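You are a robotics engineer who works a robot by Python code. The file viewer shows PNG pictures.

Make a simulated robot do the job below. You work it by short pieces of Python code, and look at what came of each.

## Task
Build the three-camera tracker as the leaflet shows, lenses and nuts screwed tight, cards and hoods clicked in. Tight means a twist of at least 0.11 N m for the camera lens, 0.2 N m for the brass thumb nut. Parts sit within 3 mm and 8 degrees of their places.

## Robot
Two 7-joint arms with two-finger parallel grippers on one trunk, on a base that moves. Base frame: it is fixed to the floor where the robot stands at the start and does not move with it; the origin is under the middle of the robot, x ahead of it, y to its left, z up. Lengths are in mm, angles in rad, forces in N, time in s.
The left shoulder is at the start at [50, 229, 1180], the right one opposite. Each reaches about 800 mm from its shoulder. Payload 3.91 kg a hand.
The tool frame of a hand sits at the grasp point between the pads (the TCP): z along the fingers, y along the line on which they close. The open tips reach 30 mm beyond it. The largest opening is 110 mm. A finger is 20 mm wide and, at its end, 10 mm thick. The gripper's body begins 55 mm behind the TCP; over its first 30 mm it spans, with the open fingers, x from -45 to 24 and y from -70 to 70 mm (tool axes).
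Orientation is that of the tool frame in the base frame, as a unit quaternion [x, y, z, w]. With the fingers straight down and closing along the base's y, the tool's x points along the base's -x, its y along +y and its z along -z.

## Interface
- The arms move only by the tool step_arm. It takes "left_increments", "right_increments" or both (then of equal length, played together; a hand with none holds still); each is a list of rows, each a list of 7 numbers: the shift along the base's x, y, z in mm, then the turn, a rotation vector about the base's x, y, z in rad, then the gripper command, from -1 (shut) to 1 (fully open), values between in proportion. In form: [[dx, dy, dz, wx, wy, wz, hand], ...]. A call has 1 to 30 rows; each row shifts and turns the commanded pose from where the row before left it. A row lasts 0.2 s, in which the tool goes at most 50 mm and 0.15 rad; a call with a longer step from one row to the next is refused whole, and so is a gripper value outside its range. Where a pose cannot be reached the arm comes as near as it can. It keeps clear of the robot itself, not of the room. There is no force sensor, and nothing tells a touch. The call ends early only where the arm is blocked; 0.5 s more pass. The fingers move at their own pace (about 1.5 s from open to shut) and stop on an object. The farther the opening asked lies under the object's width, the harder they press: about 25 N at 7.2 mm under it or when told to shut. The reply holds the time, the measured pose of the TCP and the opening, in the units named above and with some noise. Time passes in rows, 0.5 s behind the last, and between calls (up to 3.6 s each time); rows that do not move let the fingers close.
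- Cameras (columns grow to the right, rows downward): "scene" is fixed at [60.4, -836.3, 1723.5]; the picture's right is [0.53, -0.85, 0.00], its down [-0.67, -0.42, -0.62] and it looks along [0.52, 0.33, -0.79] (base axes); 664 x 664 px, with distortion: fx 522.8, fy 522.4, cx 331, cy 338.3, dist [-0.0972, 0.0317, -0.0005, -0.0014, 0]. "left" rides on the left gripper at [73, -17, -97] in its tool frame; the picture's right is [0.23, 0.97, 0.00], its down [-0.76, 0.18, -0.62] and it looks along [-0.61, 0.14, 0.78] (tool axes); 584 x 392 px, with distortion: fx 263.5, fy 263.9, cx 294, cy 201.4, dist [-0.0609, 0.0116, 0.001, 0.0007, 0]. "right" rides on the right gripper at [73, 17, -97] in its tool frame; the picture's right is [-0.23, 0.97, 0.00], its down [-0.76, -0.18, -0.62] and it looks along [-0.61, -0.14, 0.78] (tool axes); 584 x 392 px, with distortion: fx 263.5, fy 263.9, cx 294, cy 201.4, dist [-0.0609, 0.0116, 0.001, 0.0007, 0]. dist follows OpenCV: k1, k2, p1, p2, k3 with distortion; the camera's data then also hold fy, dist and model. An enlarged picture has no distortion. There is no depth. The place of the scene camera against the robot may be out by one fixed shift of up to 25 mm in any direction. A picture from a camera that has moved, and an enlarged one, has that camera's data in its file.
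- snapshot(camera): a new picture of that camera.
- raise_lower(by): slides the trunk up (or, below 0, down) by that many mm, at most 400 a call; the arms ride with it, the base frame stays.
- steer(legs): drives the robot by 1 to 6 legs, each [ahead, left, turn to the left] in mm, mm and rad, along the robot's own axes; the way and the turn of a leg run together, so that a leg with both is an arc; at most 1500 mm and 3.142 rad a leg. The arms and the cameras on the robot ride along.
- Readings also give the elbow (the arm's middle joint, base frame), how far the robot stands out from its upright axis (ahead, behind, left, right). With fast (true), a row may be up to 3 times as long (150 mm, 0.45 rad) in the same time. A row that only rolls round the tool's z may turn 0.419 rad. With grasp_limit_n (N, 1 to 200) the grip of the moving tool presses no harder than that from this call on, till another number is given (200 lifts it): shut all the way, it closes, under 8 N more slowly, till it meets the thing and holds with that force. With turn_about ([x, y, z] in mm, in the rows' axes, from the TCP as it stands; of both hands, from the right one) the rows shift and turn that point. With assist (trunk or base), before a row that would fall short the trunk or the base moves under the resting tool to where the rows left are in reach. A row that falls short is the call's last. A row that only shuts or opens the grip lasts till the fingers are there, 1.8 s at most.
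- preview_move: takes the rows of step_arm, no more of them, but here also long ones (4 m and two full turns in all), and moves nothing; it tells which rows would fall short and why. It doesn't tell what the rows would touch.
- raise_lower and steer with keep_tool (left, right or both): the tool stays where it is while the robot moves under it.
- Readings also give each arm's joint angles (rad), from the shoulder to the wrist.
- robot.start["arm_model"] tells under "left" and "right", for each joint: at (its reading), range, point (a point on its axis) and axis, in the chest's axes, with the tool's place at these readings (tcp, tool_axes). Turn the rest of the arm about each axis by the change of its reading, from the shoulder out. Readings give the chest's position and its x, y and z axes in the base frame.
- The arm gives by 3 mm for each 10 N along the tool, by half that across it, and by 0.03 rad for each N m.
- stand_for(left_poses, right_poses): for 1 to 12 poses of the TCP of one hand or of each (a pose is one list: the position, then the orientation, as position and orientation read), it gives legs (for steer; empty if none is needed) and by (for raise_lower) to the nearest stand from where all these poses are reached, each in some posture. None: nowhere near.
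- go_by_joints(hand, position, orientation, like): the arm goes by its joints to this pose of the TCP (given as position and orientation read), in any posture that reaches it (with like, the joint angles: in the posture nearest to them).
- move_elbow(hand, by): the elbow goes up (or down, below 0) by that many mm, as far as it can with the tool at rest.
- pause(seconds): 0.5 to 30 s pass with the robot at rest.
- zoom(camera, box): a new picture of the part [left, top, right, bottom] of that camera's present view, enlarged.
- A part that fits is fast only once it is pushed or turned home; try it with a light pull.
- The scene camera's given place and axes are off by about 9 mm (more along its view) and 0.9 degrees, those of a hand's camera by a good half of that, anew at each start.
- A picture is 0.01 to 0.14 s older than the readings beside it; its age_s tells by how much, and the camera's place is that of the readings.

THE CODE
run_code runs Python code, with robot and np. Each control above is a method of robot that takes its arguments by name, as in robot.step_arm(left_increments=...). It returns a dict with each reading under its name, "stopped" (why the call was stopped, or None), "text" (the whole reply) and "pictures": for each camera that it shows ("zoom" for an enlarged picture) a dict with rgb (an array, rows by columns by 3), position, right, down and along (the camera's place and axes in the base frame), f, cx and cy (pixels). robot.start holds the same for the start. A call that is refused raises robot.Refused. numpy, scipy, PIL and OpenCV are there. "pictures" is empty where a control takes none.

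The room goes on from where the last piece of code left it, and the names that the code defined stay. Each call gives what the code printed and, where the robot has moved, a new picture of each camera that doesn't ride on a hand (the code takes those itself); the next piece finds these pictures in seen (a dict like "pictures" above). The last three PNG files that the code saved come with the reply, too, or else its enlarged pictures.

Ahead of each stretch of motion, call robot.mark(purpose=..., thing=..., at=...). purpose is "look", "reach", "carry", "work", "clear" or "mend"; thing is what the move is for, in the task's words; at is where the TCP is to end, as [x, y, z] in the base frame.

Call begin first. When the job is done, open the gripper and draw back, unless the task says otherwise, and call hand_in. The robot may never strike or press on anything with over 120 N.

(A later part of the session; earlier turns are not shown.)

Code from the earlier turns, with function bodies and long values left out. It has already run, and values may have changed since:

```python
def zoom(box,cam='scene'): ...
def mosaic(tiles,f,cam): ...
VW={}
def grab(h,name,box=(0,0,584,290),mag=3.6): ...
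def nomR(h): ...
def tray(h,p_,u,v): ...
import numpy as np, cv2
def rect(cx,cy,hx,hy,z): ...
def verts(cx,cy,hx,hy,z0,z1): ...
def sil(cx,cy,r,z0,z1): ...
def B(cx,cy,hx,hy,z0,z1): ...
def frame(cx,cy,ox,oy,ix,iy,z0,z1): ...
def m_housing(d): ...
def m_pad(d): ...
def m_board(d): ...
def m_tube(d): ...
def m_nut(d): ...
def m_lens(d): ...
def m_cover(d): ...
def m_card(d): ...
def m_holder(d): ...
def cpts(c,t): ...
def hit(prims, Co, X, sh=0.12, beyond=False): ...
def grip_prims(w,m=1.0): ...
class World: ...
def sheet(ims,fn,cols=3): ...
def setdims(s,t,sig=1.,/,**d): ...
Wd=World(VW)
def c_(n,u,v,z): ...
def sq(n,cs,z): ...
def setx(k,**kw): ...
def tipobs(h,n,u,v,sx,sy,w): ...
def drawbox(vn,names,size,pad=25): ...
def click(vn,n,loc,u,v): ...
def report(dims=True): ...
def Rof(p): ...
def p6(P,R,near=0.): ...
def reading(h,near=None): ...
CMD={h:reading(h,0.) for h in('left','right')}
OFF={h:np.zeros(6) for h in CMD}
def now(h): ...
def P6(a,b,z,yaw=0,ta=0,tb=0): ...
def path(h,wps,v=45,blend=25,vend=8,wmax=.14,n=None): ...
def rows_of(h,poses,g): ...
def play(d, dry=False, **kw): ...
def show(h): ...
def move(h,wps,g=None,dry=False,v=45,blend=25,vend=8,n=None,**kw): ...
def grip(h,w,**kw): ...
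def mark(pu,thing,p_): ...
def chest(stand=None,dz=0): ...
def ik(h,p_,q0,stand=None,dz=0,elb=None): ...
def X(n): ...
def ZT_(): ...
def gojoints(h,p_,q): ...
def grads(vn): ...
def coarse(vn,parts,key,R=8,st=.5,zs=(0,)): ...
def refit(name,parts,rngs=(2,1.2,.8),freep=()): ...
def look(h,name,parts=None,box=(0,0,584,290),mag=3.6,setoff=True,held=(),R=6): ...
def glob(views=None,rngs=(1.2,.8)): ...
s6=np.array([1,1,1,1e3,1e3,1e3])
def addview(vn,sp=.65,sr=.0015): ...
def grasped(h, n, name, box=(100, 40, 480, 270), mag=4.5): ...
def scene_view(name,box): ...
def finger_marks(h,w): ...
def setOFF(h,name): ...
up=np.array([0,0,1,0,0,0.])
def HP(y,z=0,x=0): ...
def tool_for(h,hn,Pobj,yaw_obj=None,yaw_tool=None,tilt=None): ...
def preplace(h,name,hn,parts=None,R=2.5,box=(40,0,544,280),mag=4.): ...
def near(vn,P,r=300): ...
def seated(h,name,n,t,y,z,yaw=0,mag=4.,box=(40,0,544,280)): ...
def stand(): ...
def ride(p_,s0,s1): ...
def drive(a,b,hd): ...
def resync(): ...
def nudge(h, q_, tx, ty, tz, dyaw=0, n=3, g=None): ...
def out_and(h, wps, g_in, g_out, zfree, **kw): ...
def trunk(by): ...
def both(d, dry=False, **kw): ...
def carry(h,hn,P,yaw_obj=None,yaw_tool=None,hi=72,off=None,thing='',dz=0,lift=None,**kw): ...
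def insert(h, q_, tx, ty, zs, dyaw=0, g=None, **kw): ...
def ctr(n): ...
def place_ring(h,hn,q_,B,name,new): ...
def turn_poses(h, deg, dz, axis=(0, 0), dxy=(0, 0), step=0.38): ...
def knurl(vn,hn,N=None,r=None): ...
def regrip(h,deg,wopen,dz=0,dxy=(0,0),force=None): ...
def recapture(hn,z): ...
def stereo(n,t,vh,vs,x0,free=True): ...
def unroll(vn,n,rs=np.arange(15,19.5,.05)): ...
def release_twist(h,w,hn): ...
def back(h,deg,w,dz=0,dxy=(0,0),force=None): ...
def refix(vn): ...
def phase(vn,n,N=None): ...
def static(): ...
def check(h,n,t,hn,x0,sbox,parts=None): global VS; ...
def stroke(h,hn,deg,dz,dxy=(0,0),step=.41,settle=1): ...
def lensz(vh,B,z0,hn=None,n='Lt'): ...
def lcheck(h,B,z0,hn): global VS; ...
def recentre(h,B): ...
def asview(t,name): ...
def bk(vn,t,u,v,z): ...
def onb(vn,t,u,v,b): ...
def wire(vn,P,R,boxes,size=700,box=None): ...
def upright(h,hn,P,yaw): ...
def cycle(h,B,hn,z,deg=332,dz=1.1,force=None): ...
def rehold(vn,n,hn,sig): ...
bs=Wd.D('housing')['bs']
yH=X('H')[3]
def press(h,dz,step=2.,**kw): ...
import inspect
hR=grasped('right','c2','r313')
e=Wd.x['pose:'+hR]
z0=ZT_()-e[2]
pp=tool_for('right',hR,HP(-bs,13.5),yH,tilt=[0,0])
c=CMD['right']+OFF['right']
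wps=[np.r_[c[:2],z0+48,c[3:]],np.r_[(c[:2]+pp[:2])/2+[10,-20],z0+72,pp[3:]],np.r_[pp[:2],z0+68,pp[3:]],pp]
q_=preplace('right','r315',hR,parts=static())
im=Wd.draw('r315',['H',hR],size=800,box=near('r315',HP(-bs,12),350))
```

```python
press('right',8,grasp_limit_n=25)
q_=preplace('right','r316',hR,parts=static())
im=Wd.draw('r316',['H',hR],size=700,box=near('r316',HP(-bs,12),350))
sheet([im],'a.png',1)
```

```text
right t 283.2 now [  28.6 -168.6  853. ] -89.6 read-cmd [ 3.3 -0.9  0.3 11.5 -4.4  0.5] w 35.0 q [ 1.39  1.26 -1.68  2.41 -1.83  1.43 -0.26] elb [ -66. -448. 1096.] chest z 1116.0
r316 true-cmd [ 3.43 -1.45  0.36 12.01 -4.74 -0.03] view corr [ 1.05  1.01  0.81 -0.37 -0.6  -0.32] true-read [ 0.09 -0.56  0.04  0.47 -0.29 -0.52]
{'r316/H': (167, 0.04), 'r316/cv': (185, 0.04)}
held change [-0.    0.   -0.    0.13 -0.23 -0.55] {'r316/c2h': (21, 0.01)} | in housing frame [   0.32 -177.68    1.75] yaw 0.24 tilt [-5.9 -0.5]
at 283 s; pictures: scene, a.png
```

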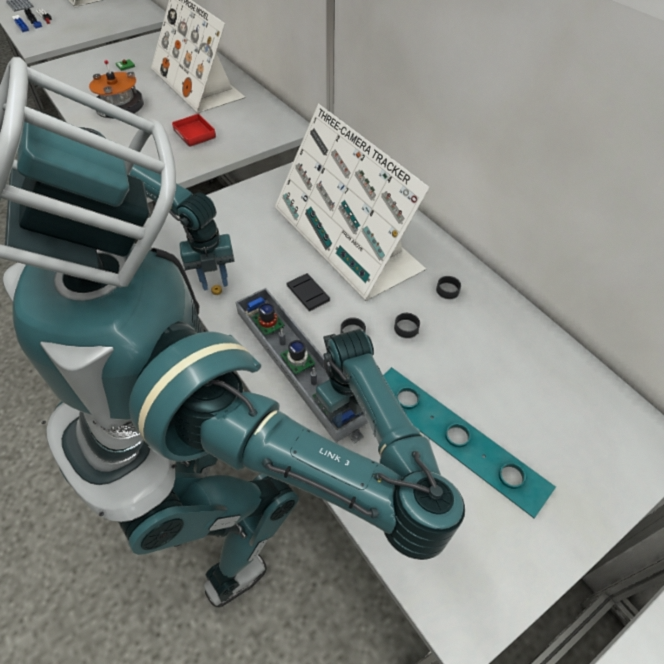

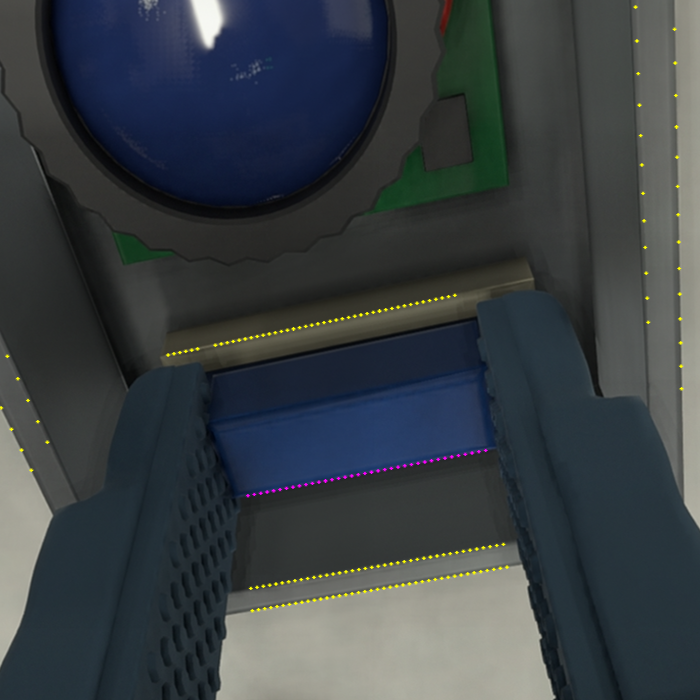

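```python
press('right',6,3)
q_=preplace('right','r317',hR,parts=static())
im=Wd.draw('r317',['H',hR],size=500,box=near('r317',HP(-bs,12),350))
sheet([im],'a.png',1)
```

```text
right t 283.8 now [  28.6 -168.6  849.1] -89.5 read-cmd [ 3.3 -0.9  6.1 13.2 -3.8 -2.3] w 35.0 q [ 1.38  1.26 -1.68  2.41 -1.83  1.43 -0.27] elb [ -66. -448. 1096.] chest z 1116.8
r317 true-cmd [ 3.39 -1.49  5.78 12.68 -4.87 -1.44] view corr [ 1.05  0.96  0.42 -0.24 -1.53 -0.3 ] true-read [ 0.05 -0.6  -0.34 -0.54 -1.02  0.83]
{'r317/H': (163, 0.04), 'r317/cv': (184, 0.05)}
held change [ 0.    0.    0.    0.01  0.06 -0.04] {'r317/c2h': (21, 0.01)} | in housing frame [   0.36 -177.72    1.17] yaw 0.28 tilt [-6.  -1.9]
at 284 s; pictures: scene, a.png
```

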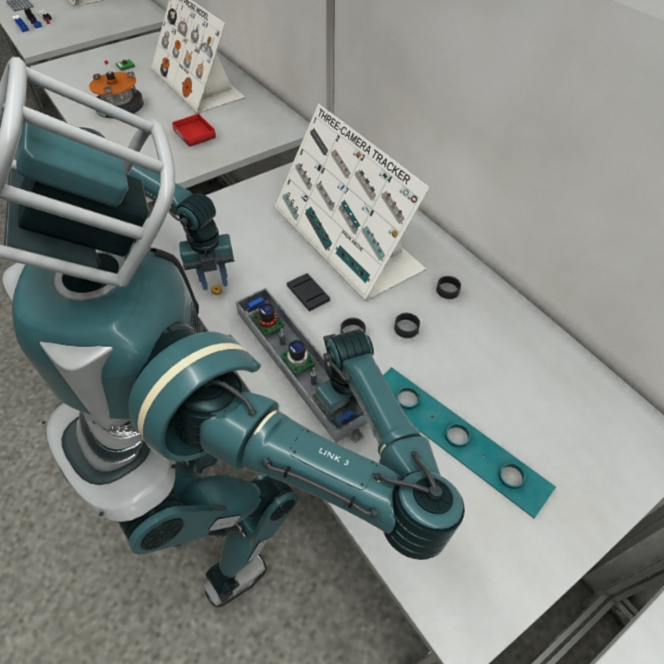

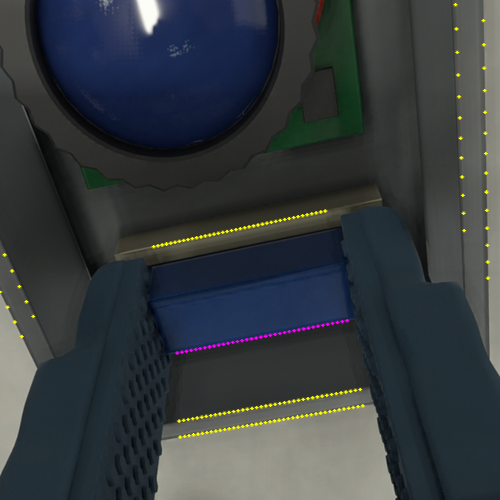

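```python
press('right',-10.4,3.5)
q_=preplace('right','r318',hR,parts=static())
im=Wd.draw('r318',['H',hR],size=500,box=near('r318',HP(-bs,12),350))
sheet([im],'a.png',1)
```

```text
right t 284.6 now [  28.6 -168.6  865. ] -89.5 read-cmd [ 3.4 -1.1 -4.  14.3 -1.2  5.5] w 35.0 q [ 1.38  1.26 -1.68  2.41 -1.82  1.43 -0.27] elb [ -67. -452. 1092.] chest z 1117.4
r318 true-cmd [ 3.54 -1.55 -4.29 12.01 -2.04  2.22] view corr [ 0.18  0.96  0.   -1.93 -2.25  0.31] true-read [ 0.13 -0.48 -0.31 -2.31 -0.85 -3.31]
{'r318/H': (163, 0.07), 'r318/cv': (184, 0.04)}
held change [ 0.   -0.    0.   -0.06  0.11  0.25] {'r318/c2h': (21, 0.01)} | in housing frame [   0.31 -177.63    1.5 ] yaw 0.25 tilt [-3.   1.8]
at 285 s; pictures: scene, a.png
```

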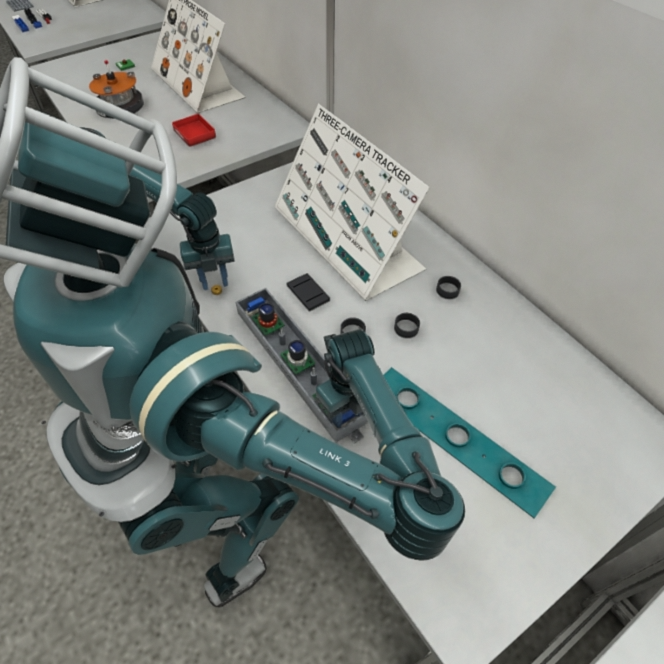

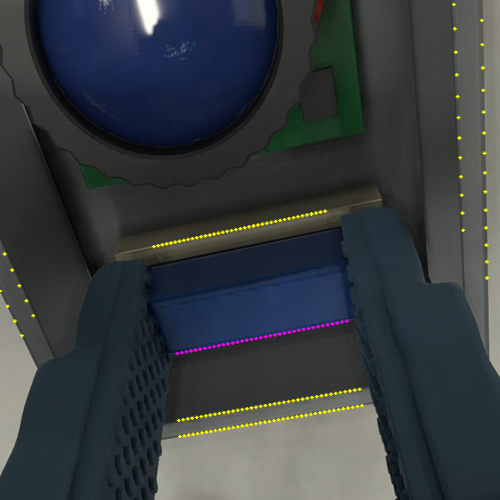

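```python
print({k:round(float(v),2) for k,v in Wd.D('housing').items()})
print({k:round(float(v),2) for k,v in Wd.D('holder').items()})
print({k:round(float(v),2) for k,v in Wd.D('cover').items()})
print({k:round(float(v),2) for k,v in Wd.D('hood').items()},{k:round(float(v),2) for k,v in Wd.D('nut').items()},{k:round(float(v),2) for k,v in Wd.D('lens').items()})
for n in ['cv','H','n1','n2','h1','h2','h3']: print(n,X(n),(Wd.sd['pose:'+n]*s6).round(2) if 'pose:'+n in Wd.sd else None)
print([k for k in VW if k[0]=='l' and int(k[1:])>=300] if all(k[1:].isdigit() for k in VW if k[0]=='l') else [k for k in VW if k[0]=='l'][-15:])
print(stand())
v=zoom((270,100,430,300));sheet([v['rgb']],'a.png',1)
```

```text
{'W': 39.91, 'L': 199.7, 'Wi': 36.36, 'Li': 195.69, 'H': 39.86, 'p': 124.84, 'po': 18.39, 'pi': 15.38, 'zp': 7.65, 'dp': 25.02, 'rp': 2.47, 'rb': 6.94, 'rs': 2.86, 'zb': 38.93, 'zs': 57.41, 'bs': 177.74, 'sl': 26.98, 'sw': 5.51, 'zk': 12.78, 'tl': 23.36, 'tw': 1.78}
{'W': 29.88, 'L': 49.86, 'h': 11.65}
{'W': 39.98, 'L': 199.94, 't': 3.82, 'p': 124.98, 'h': 13.55, 'ri': 21.46, 'ro': 24.53, 'rh': 3.55}
{'ro': 28.5, 'ri': 24.96, 'h': 22.3} {'ro': 12.54, 'ri': 3.67, 'h': 12.4} {'h': 33.09, 'ro': 17.53, 'z2': 18.33, 'r1': 16.17, 'z1': 6.2, 'r0': 10.0, 'rg': 13.63}
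cv [ 191.929 -316.664  799.529    0.218] None
H [ 28.269   8.758 799.529   0.002] None
n1 [-21.129 295.405 799.529   0.   ] None
n2 [  -6.87  -271.841  799.529    0.   ] None
h1 [173.885   9.144 799.529   0.   ] None
h2 [283.823 -47.277 799.529   0.   ] None
h3 [442.962 -12.425 799.529   0.   ] None
['l103', 'l104', 'l105', 'l106', 'l107', 'l108', 'l109', 'l304', 'l305', 'l306', 'l307', 'l308', 'l309', 'l310', 'l312']
[-296.479   40.988    0.135]
at 285 s; pictures: a.png
```

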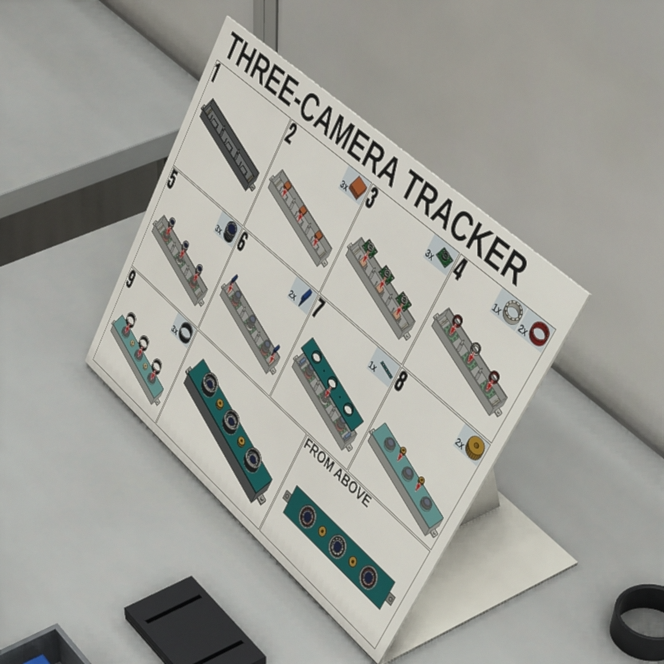

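```python
a=zoom((288,185,398,295));b=zoom((272,165,332,225));c_=zoom((330,175,400,245))
sheet([a['rgb'],b['rgb'],c_['rgb']],'a.png',3)
cv=X('cv');gC=np.r_[cv[0],cv[1],ZT_()+3.82+31.2,cv[3],0,0]
c=now('right')
for yw in(0,-np.pi):
    hv=gC+up*24+[0,0,0,yw,0,0]
    move('right',[c+up*45,np.r_[hv[:2],hv[2]+25,hv[3:]],hv,hv-up*24],dry=True)
```

```text
preview 17 rows: every row is in reach
preview 14 rows: every row is in reach
at 285 s; pictures: scene, a.png
```

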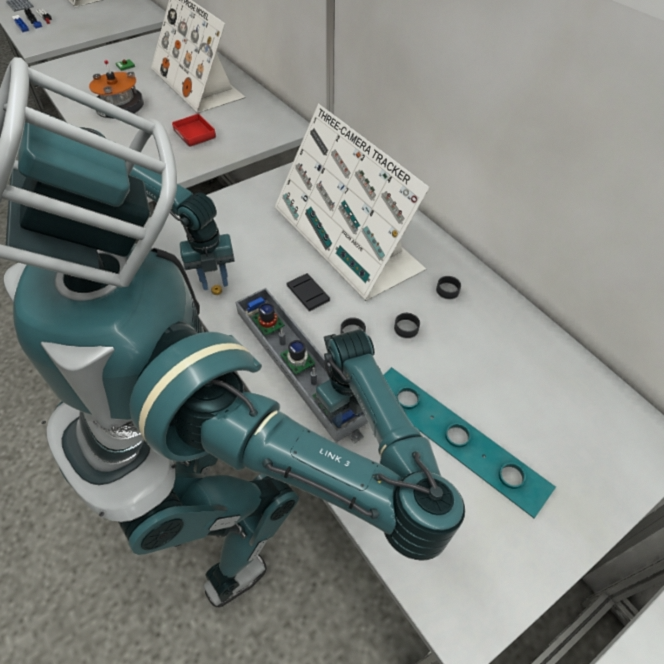

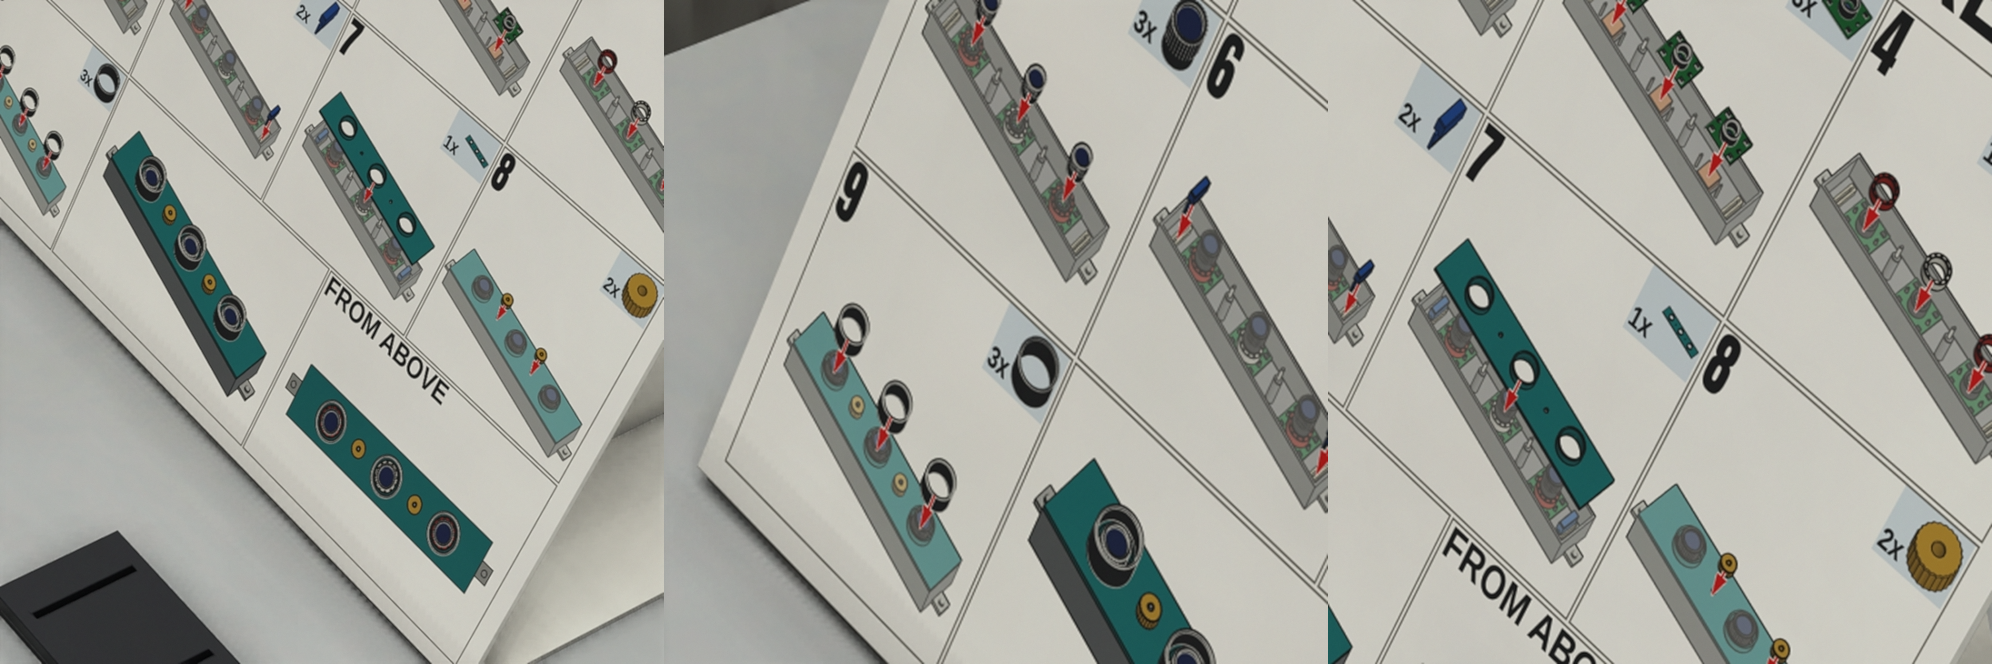

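```python
Wd.parts['C2']=dict(t='card',frame='H',on=True);Wd.add('pose:C2',[0,-bs,1.0,0,0,0],[.3,.3,.3,.01,.01,.01])
c=now('right');mark('clear','card',c+up*36)
OFF['right']=np.r_[3.5,-1.5,-2.3,.012,0,0]
grip('right',41)
c=CMD['right']+OFF['right'];hv=gC+up*20
mark('reach','cover',gC)
out_and('right',[c+up*38,np.r_[hv[:2],hv[2]+28,hv[3:]],hv],41,60,ZT_()+78,blend=22,vend=6)
look('right','r319',parts=static())
im=Wd.draw('r319',['cv','H'],size=1000,box=(0,0,2100,1044))
s_=zoom((280,345,390,455));s2=zoom((225,275,335,385))
sheet([im],'a.png',1);sheet([s_['rgb'],s2['rgb']],'b.png',2)
```

```text
right t 285.5 now [  28.7 -168.6  856.9] -89.5 read-cmd [ 4.1 -1.9 -1.3 14.3 -0.6  2.8] w 41.0 q [ 1.39  1.26 -1.67  2.41 -1.81  1.43 -0.27] elb [ -67. -452. 1094.] chest z 1117.8
right t 289.3 now [ 191.9 -316.7  854.5] 12.5 read-cmd [ 3.6 -1.9 -4.4  9.1  2.5 -1.3] w 59.9 q [ 1.38  1.28 -1.58  1.68 -1.65  1.38 -2.82] elb [ -70. -451. 1101.] chest z 1121.4
r319 true-cmd [ 3.3  -2.07 -4.16  8.42  2.34 -0.61] view corr [ 0.21 -0.36  0.9   0.24 -0.72 -1.1 ] true-read [-0.3  -0.18  0.29 -0.72 -0.18  0.67]
{'r319/cv': (800, 0.04)}
at 289 s; pictures: scene, a.png, b.png
```

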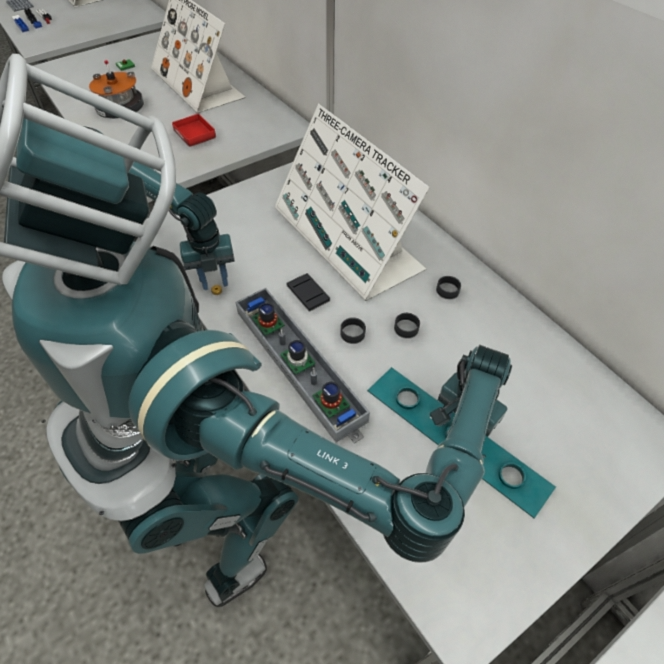

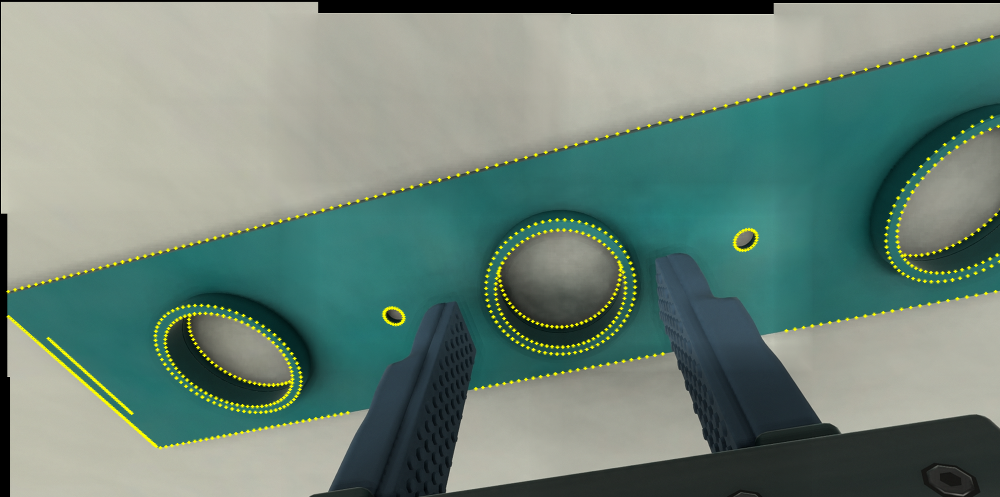

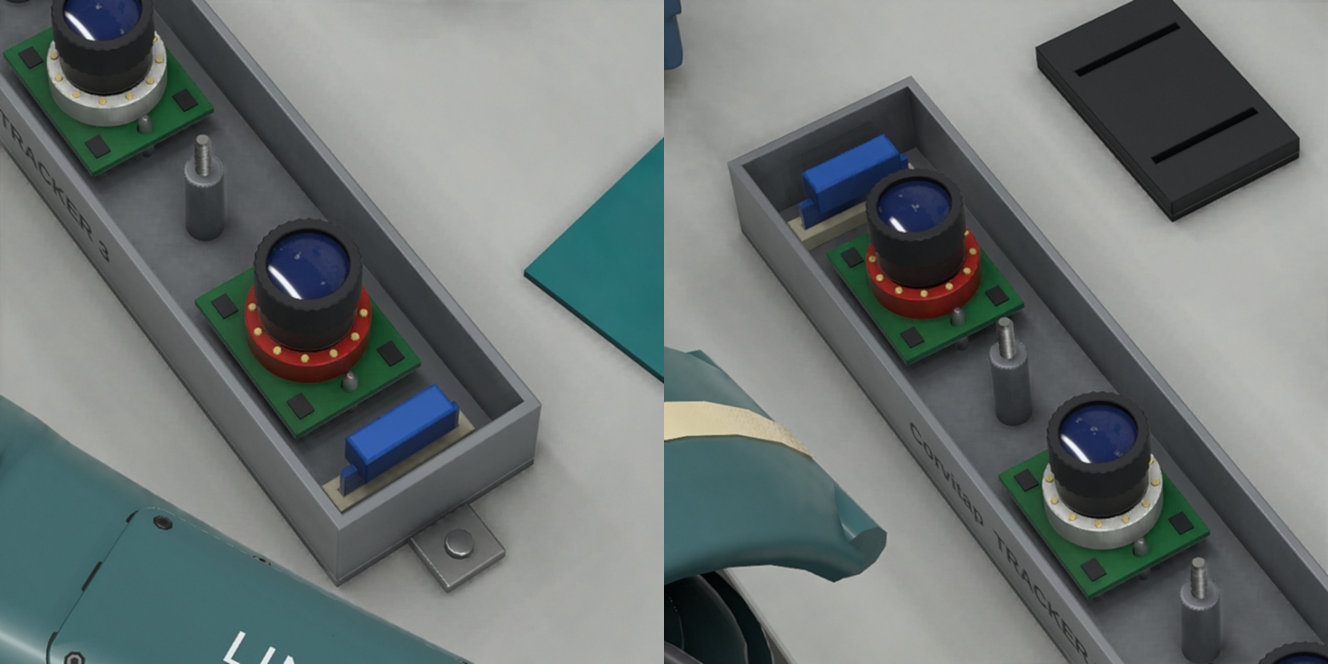

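```python
ims=[]
for n,y,box in(('C1',bs,(225,275,335,385)),('C2',-bs,(280,345,390,455))):
    vn='s320'+n;scene_view(vn,box);VW[vn]['grips']=[]
    Wd.add('pose:'+n,[0,y,1.0,0,0,0],[.15,.1,2,.003,.003,.003])
    for rng in(1.5,.9,.6):
        Wd.measure(vn,n,rng);Wd.solve(free=['pose:'+n],keys=[(vn,n)],it=2,cs=rng)
    Wd.measure(vn,'H',.8)
    print(n,(Wd.x['pose:'+n]*s6).round(2),Wd.stat([(vn,n),(vn,'H')]))
    ims.append(Wd.draw(vn,[n,'H'],size=700,box=near(vn,HP(y,22),110)))
    Wd.blocks.pop((vn,n),None);Wd.blocks.pop((vn,'H'),None)
sheet(ims,'a.png',2)
```

```text
C1 [  0.   177.74   0.86   0.     0.29  -0.05] {'s320C1/C1': (57, 0.07), 's320C1/H': (743, 0.14)}
C2 [   0.07 -177.76    0.55    0.77    0.72    1.38] {'s320C2/C2': (62, 0.15), 's320C2/H': (620, 0.13)}
at 289 s; pictures: a.png
```

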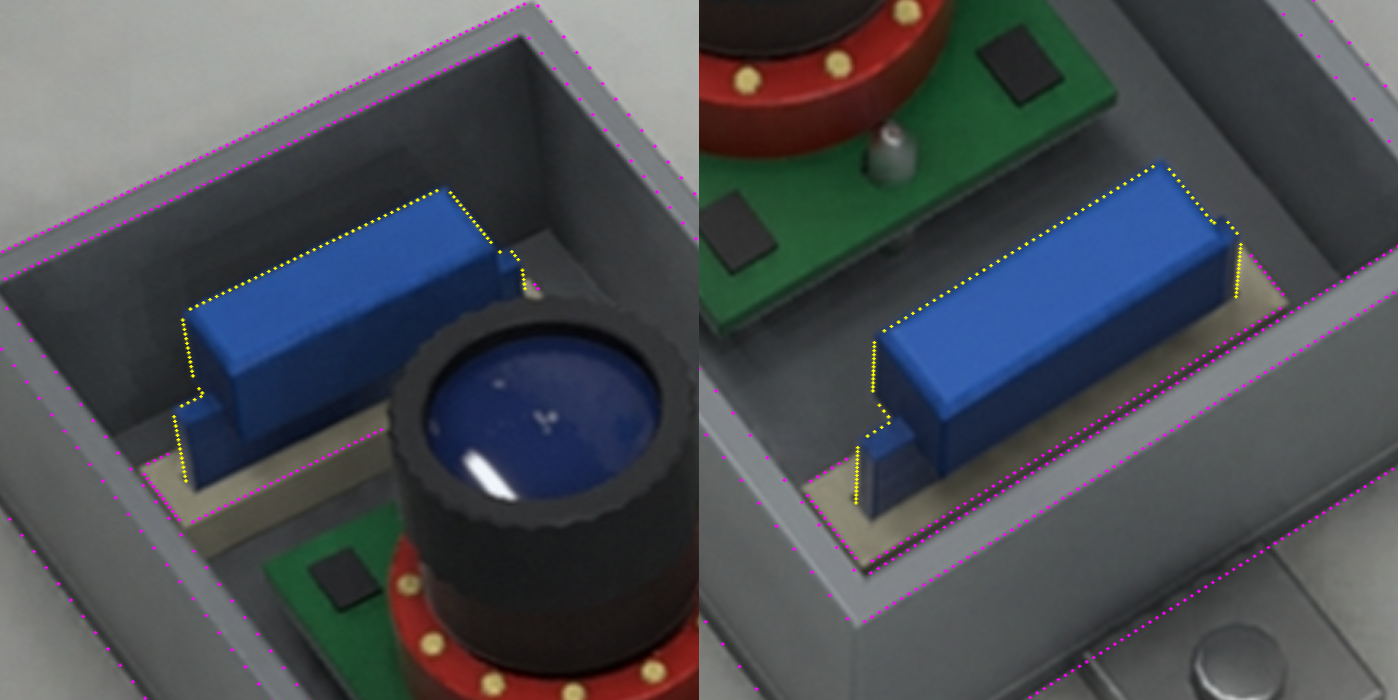

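```python
move('right',[gC],g=60,v=8,vend=3)
grip('right',0,grasp_limit_n=14)
hR=grasped('right','cv','r321')
im=Wd.draw('r321',['cvg'],size=1000,box=(0,0,2100,1044))
sheet([im],'a.png',1)
```

```text
right t 290.5 now [ 191.9 -316.7  834.5] 12.5 read-cmd [ 3.9 -1.1 -2.6  5.6  2.5 -1.3] w 59.9 q [ 1.35  1.27 -1.59  1.66 -1.66  1.34 -2.81] elb [ -69. -451. 1095.] chest z 1121.4
right t 291.6 now [ 191.9 -316.7  834.5] 12.5 read-cmd [ 3.8 -1.4 -2.6  5.6  2.5 -1.3] w 48.9 q [ 1.35  1.27 -1.59  1.66 -1.66  1.34 -2.81] elb [ -69. -451. 1095.] chest z 1121.4
r321 true-cmd [ 3.57 -2.13 -3.08  5.35  1.68 -0.68] view corr [ 0.13  0.75  0.92  0.71 -0.53  0.21] true-read [-0.25 -0.73 -0.47 -0.21 -0.84  0.6 ]
{'r321/cvg': (709, 0.03)}
held cvh [  0.042  -0.056 -36.098  -1.494   1.021   3.802] moved by [ 0.34  -0.048  0.     0.     0.     0.733]
at 292 s; pictures: scene, a.png
```

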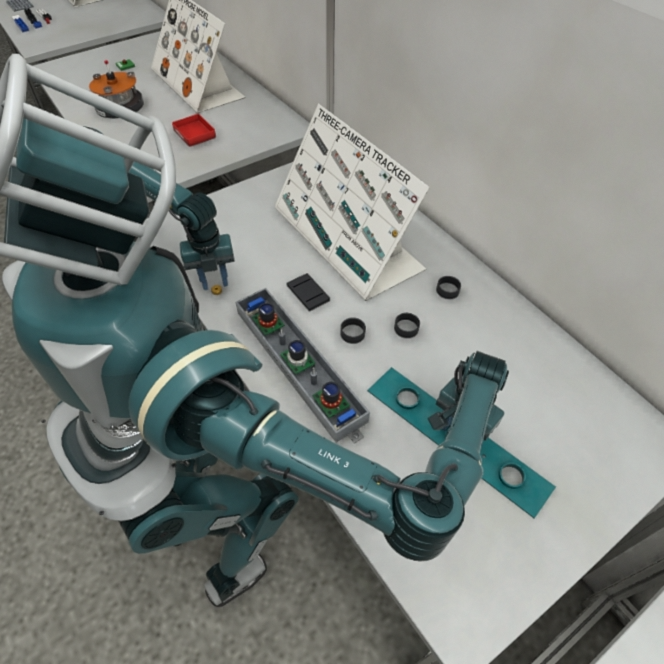

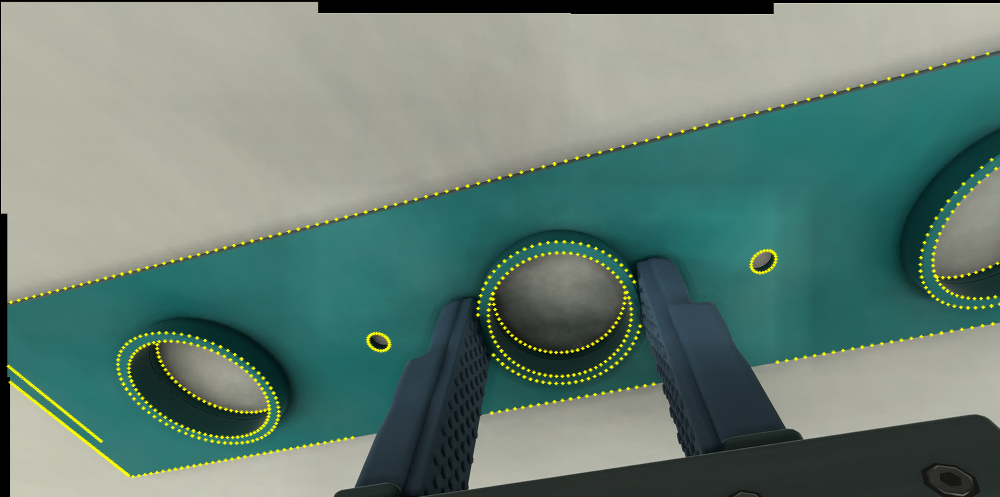

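```python
e=Wd.x['pose:'+hR];c=CMD['right']+OFF['right'];z0=ZT_()-e[2]
pp=tool_for('right',hR,HP(0,67),yH,tilt=[0,0])
OFF['right']=np.r_[3.5,-2,-2.5,.006,0,0];c=CMD['right']+OFF['right']
mark('carry','cover',pp-up*27)
move('right',[np.r_[c[:2],z0+76,c[3:]],np.r_[pp[:2],z0+80,pp[3:]],pp],blend=25,v=34,vend=4)
vis=static()+['L1','L2','L3']
q_=preplace('right','r322',hR,parts=vis,box=(0,0,584,290),mag=3.6)
im=Wd.draw('r322',['H',hR,'L1','L2','L3'],size=1500,box=(0,0,2100,1044))
sheet([im],'a.png',1)
```

```text
right t 295.3 now [ 28.2   8.8 902.6] -0.1 read-cmd [ 3.7 -0.6 -3.1  6.9 -2.  -0.4] w 48.9 q [ 1.51  0.56 -1.6   2.22 -1.65  1.55 -1.35] elb [  75. -289. 1098.] chest z 1116.8
r322 true-cmd [ 2.76 -1.52 -3.24  6.03  1.25  3.8 ] view corr [-0.41  0.13  1.7   0.9   1.   -1.08] true-read [-0.92 -0.88 -0.11 -0.87  3.2   4.2 ]
{'r322/H': (353, 0.07), 'r322/h1': (20, 0.06), 'r322/ho': (35, 0.02), 'r322/L1': (55, 0.07), 'r322/L2': (102, 0.15), 'r322/L3': (48, 0.08)}
held change [ 0.06  0.03 -0.03  2.01  0.02  2.99] {'r322/cvh': (711, 0.05)} | in housing frame [-0.82  0.56 66.23] yaw 0.17 tilt [1.8 4.8]
at 295 s; pictures: scene, a.png
```

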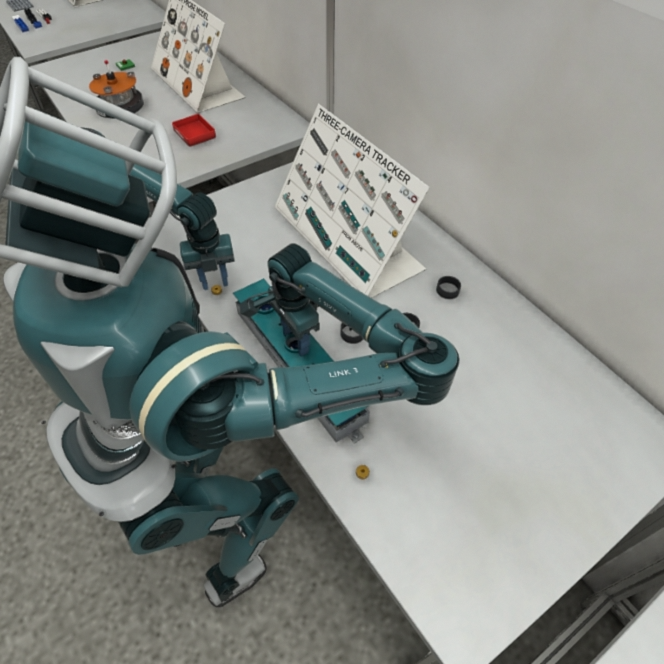

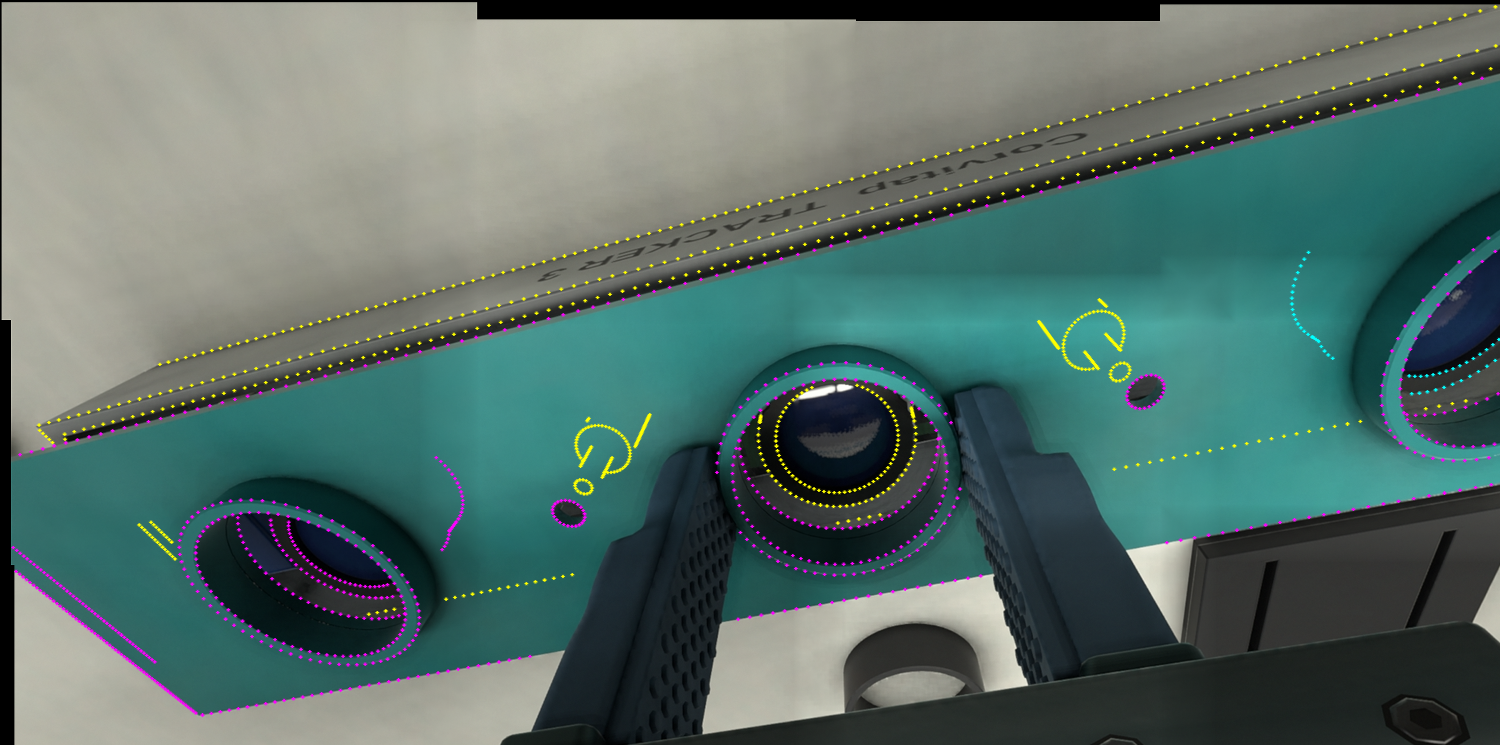

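```python
mark('carry','cover',now('right')-up*26)
insert('right',q_,0,0,[64,61.5,59.5,58.3],dyaw=-q_[3]*.8)
q_=preplace('right','r323',hR,parts=vis,box=(0,0,584,290),mag=4.5)
def holeview(vn,hn,ys=(-62.4,62.4),r=90,size=500):
    return [Wd.draw(vn,['H',hn],size=size,box=near(vn,HP(y,58),r)) for y in ys]
raw=[Wd.draw('r323',[],size=500,box=near('r323',HP(y,58),90)) for y in(-62.4,62.4)]
sheet(holeview('r323',hR)+raw,'a.png',2)
```

```text
right t 296.4 now [ 28.3   8.7 894. ] -0.3 read-cmd [ 2.7 -1.6 -3.9  9.3 -2.  -0.4] w 48.9 q [ 1.49  0.56 -1.62  2.21 -1.68  1.54 -1.35] elb [  72. -288. 1094.] chest z 1116.8
r323 true-cmd [ 3.53 -1.75 -3.44  8.66  1.13  2.61] view corr [ 0.32 -0.18  0.58  0.46 -0.36 -0.66] true-read [ 0.79 -0.19  0.45 -0.65  3.09  3.02]
{'r323/H': (358, 0.03), 'r323/h1': (13, 0.1), 'r323/ho': (94, 0.04), 'r323/L1': (75, 0.13), 'r323/L2': (111, 0.16), 'r323/L3': (66, 0.13)}
held change [ 0.01  0.02  0.03 -0.05 -0.23  0.01] {'r323/cvh': (683, 0.04)} | in housing frame [ 0.82 -0.22 58.12] yaw 0.19 tilt [1.6 3.4]
at 296 s; pictures: scene, a.png
```

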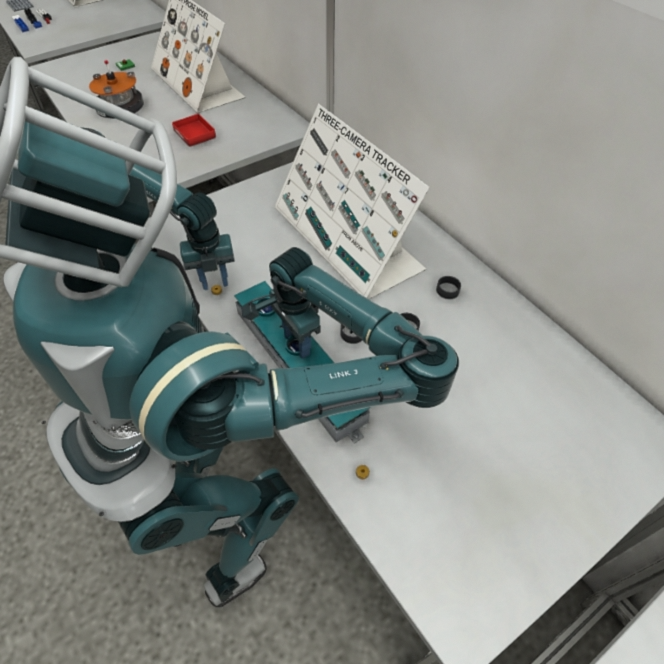

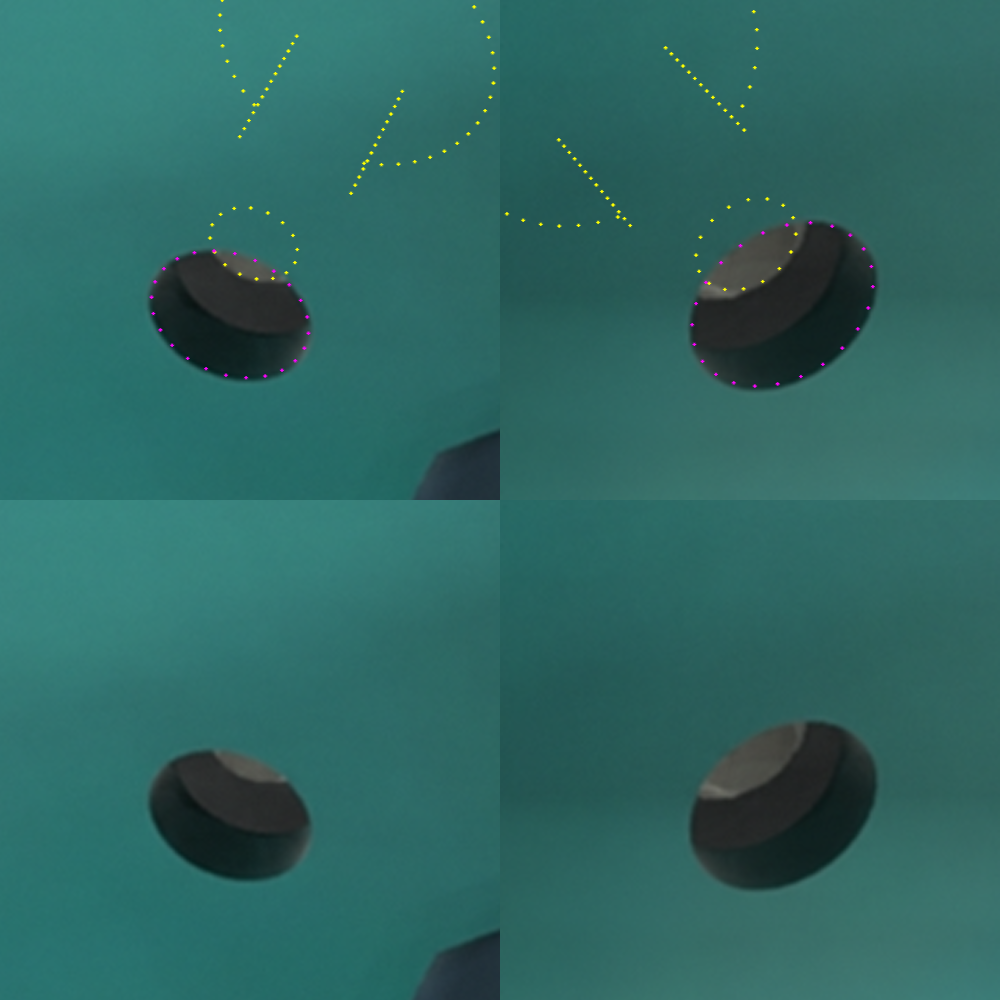

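```python
q2=q_.copy();q2[0]*=.8
insert('right',q2,0,0,[58.1,57.4,56,54,52],dyaw=-q_[3]*.8)
q_=preplace('right','r324',hR,parts=vis,box=(0,0,584,290),mag=4.5)
sheet(holeview('r324',hR),'a.png',2)
```

```text
right t 297.9 now [ 28.4   8.7 887.6] -0.3 read-cmd [ 3.7 -2.1 -2.  11.9 -2.  -0.4] w 48.9 q [ 1.48  0.56 -1.63  2.21 -1.69  1.53 -1.35] elb [  74. -288. 1094.] chest z 1116.8
r324 true-cmd [ 3.31 -1.89 -3.25 11.75  0.93  0.64] view corr [-1.39  0.88  0.26 -0.79  0.44  0.2 ] true-read [-0.43  0.17 -1.28 -0.15  2.88  1.05]
{'r324/H': (256, 0.04), 'r324/ho': (85, 0.01), 'r324/L1': (94, 0.13), 'r324/L2': (122, 0.2), 'r324/L3': (101, 0.14)}
held change [ 0.   -0.    0.02 -0.29  0.04  0.13] {'r324/cvh': (619, 0.04)} | in housing frame [ 0.02 -0.15 52.21] yaw 0.22 tilt [1.1 1.5]
at 298 s; pictures: scene, a.png
```

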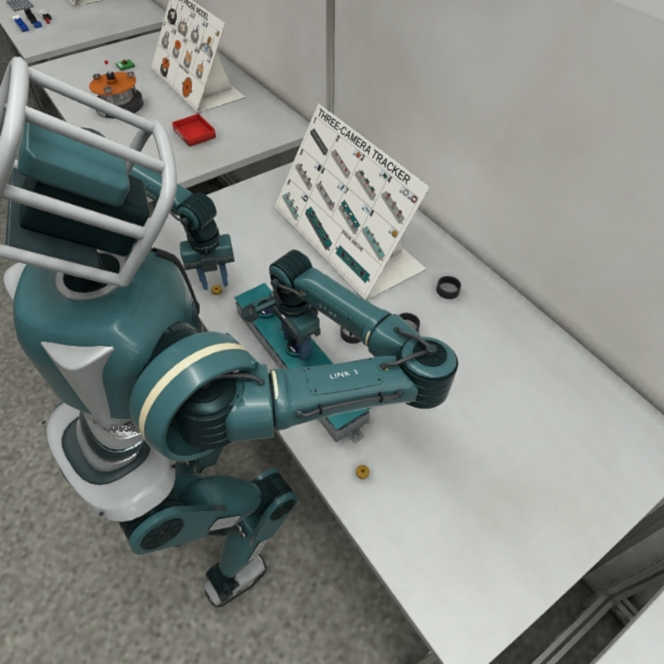

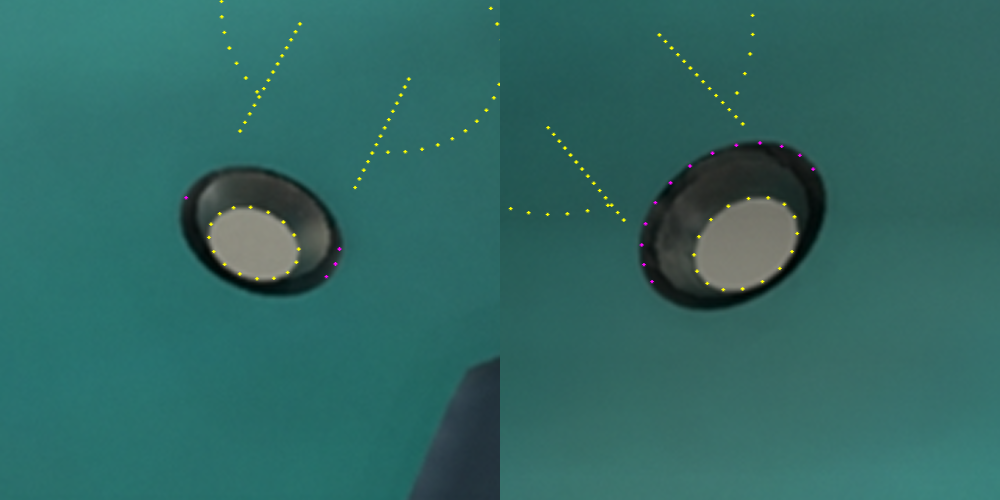

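```python
insert('right',q_,0,0,[49,45.5,42.5,40.5,39.2],dyaw=-q_[3]*.7)
q_=preplace('right','r325',hR,parts=vis,box=(0,0,584,290),mag=4.5)
im=Wd.draw('r325',['H',hR],size=1300,box=(0,0,2620,1300))
sheet([im],'a.png',1)
```

```text
right t 299.0 now [ 28.2   8.7 874.8] -0.2 read-cmd [ 2.7 -2.5 -1.3  4.4  2.   0.4] w 48.9 q [ 1.46  0.56 -1.65  2.2  -1.73  1.52 -1.34] elb [  74. -287. 1085.] chest z 1116.9
r325 true-cmd [ 3.05 -2.13 -2.38  8.05  0.93  0.52] view corr [-0.05  1.54  1.2   1.19 -1.12  2.44] true-read [ 0.37  0.33 -1.11  3.62 -1.03  0.12]
{'r325/H': (187, 0.03), 'r325/ho': (71, 0.01), 'r325/L1': (76, 0.15), 'r325/L2': (134, 0.23), 'r325/L3': (120, 0.12)}
held change [ 0.02  0.   -0.03 -0.15 -0.36 -0.18] {'r325/cvh': (444, 0.04)} | in housing frame [-0.24 -0.24 40.05] yaw -0.16 tilt [1. 1.]
at 299 s; pictures: scene, a.png
```

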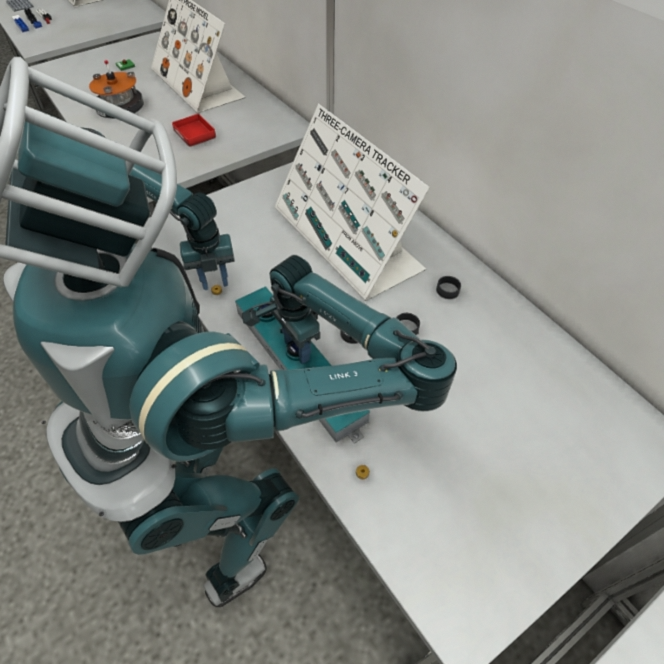

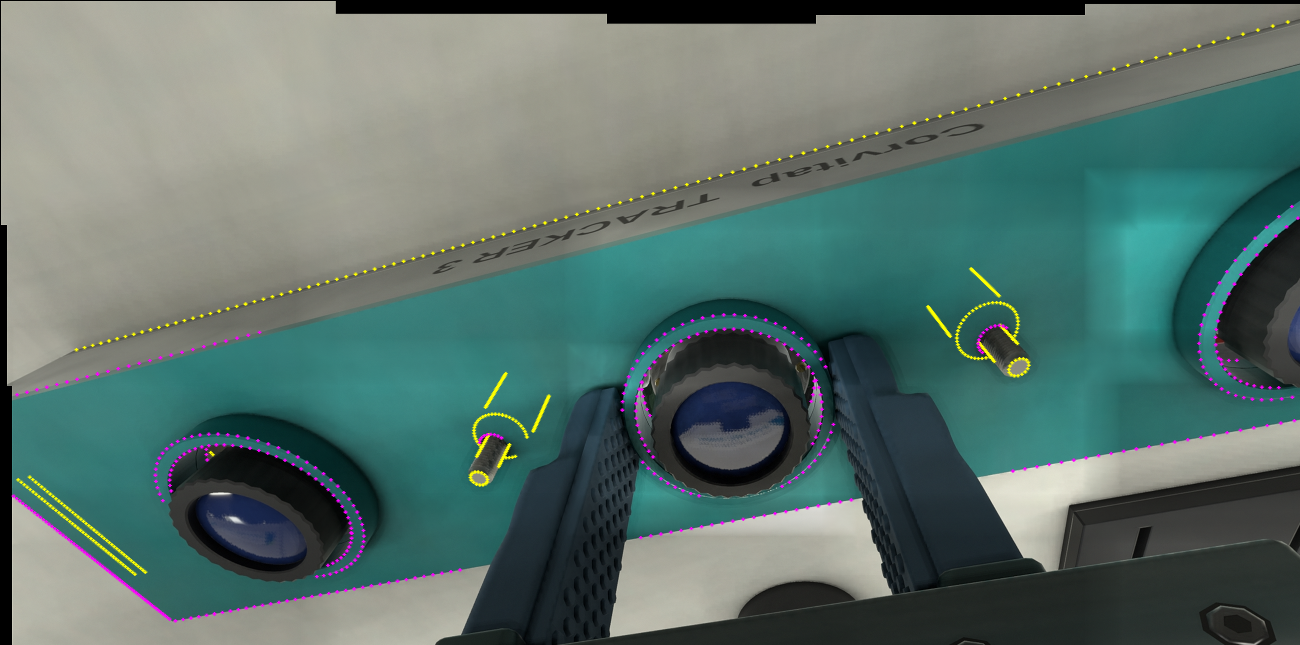

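```python
import sys
src=inspect.getsource(type(Wd)) if False else None
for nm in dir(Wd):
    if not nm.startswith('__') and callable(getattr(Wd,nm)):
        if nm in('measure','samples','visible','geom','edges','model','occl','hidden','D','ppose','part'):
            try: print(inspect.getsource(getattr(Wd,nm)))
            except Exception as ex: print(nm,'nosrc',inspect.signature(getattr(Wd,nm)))
print([nm for nm in dir(Wd) if not nm.startswith('__')])
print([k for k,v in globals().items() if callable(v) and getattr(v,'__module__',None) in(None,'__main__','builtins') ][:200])
```

```text
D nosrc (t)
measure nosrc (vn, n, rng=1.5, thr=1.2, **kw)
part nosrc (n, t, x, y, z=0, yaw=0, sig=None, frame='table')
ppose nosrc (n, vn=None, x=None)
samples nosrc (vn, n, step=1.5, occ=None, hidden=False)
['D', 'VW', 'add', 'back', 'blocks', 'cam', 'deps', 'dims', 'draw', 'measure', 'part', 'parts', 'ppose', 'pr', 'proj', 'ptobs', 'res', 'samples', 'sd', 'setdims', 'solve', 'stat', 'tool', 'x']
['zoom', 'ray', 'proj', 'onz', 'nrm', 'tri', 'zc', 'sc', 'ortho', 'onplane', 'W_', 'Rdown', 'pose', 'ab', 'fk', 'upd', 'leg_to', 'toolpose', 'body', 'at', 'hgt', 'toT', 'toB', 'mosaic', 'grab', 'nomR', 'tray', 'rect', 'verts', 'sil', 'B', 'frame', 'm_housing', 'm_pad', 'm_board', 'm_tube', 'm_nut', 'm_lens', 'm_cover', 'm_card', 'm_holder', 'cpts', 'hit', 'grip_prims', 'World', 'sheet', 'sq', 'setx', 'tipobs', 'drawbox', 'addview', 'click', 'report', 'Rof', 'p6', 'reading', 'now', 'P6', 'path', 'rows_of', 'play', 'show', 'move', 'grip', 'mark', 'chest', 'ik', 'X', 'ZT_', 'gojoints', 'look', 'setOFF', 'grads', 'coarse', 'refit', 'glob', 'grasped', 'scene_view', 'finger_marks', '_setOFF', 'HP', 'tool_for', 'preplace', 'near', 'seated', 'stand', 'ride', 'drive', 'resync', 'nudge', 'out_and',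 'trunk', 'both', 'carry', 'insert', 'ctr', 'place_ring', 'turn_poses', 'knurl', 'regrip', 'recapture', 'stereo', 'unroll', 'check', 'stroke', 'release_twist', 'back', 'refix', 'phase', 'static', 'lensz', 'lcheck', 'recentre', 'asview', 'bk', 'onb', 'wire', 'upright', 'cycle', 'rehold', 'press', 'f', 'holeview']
at 299 s; pictures: none, as the robot has not moved
```

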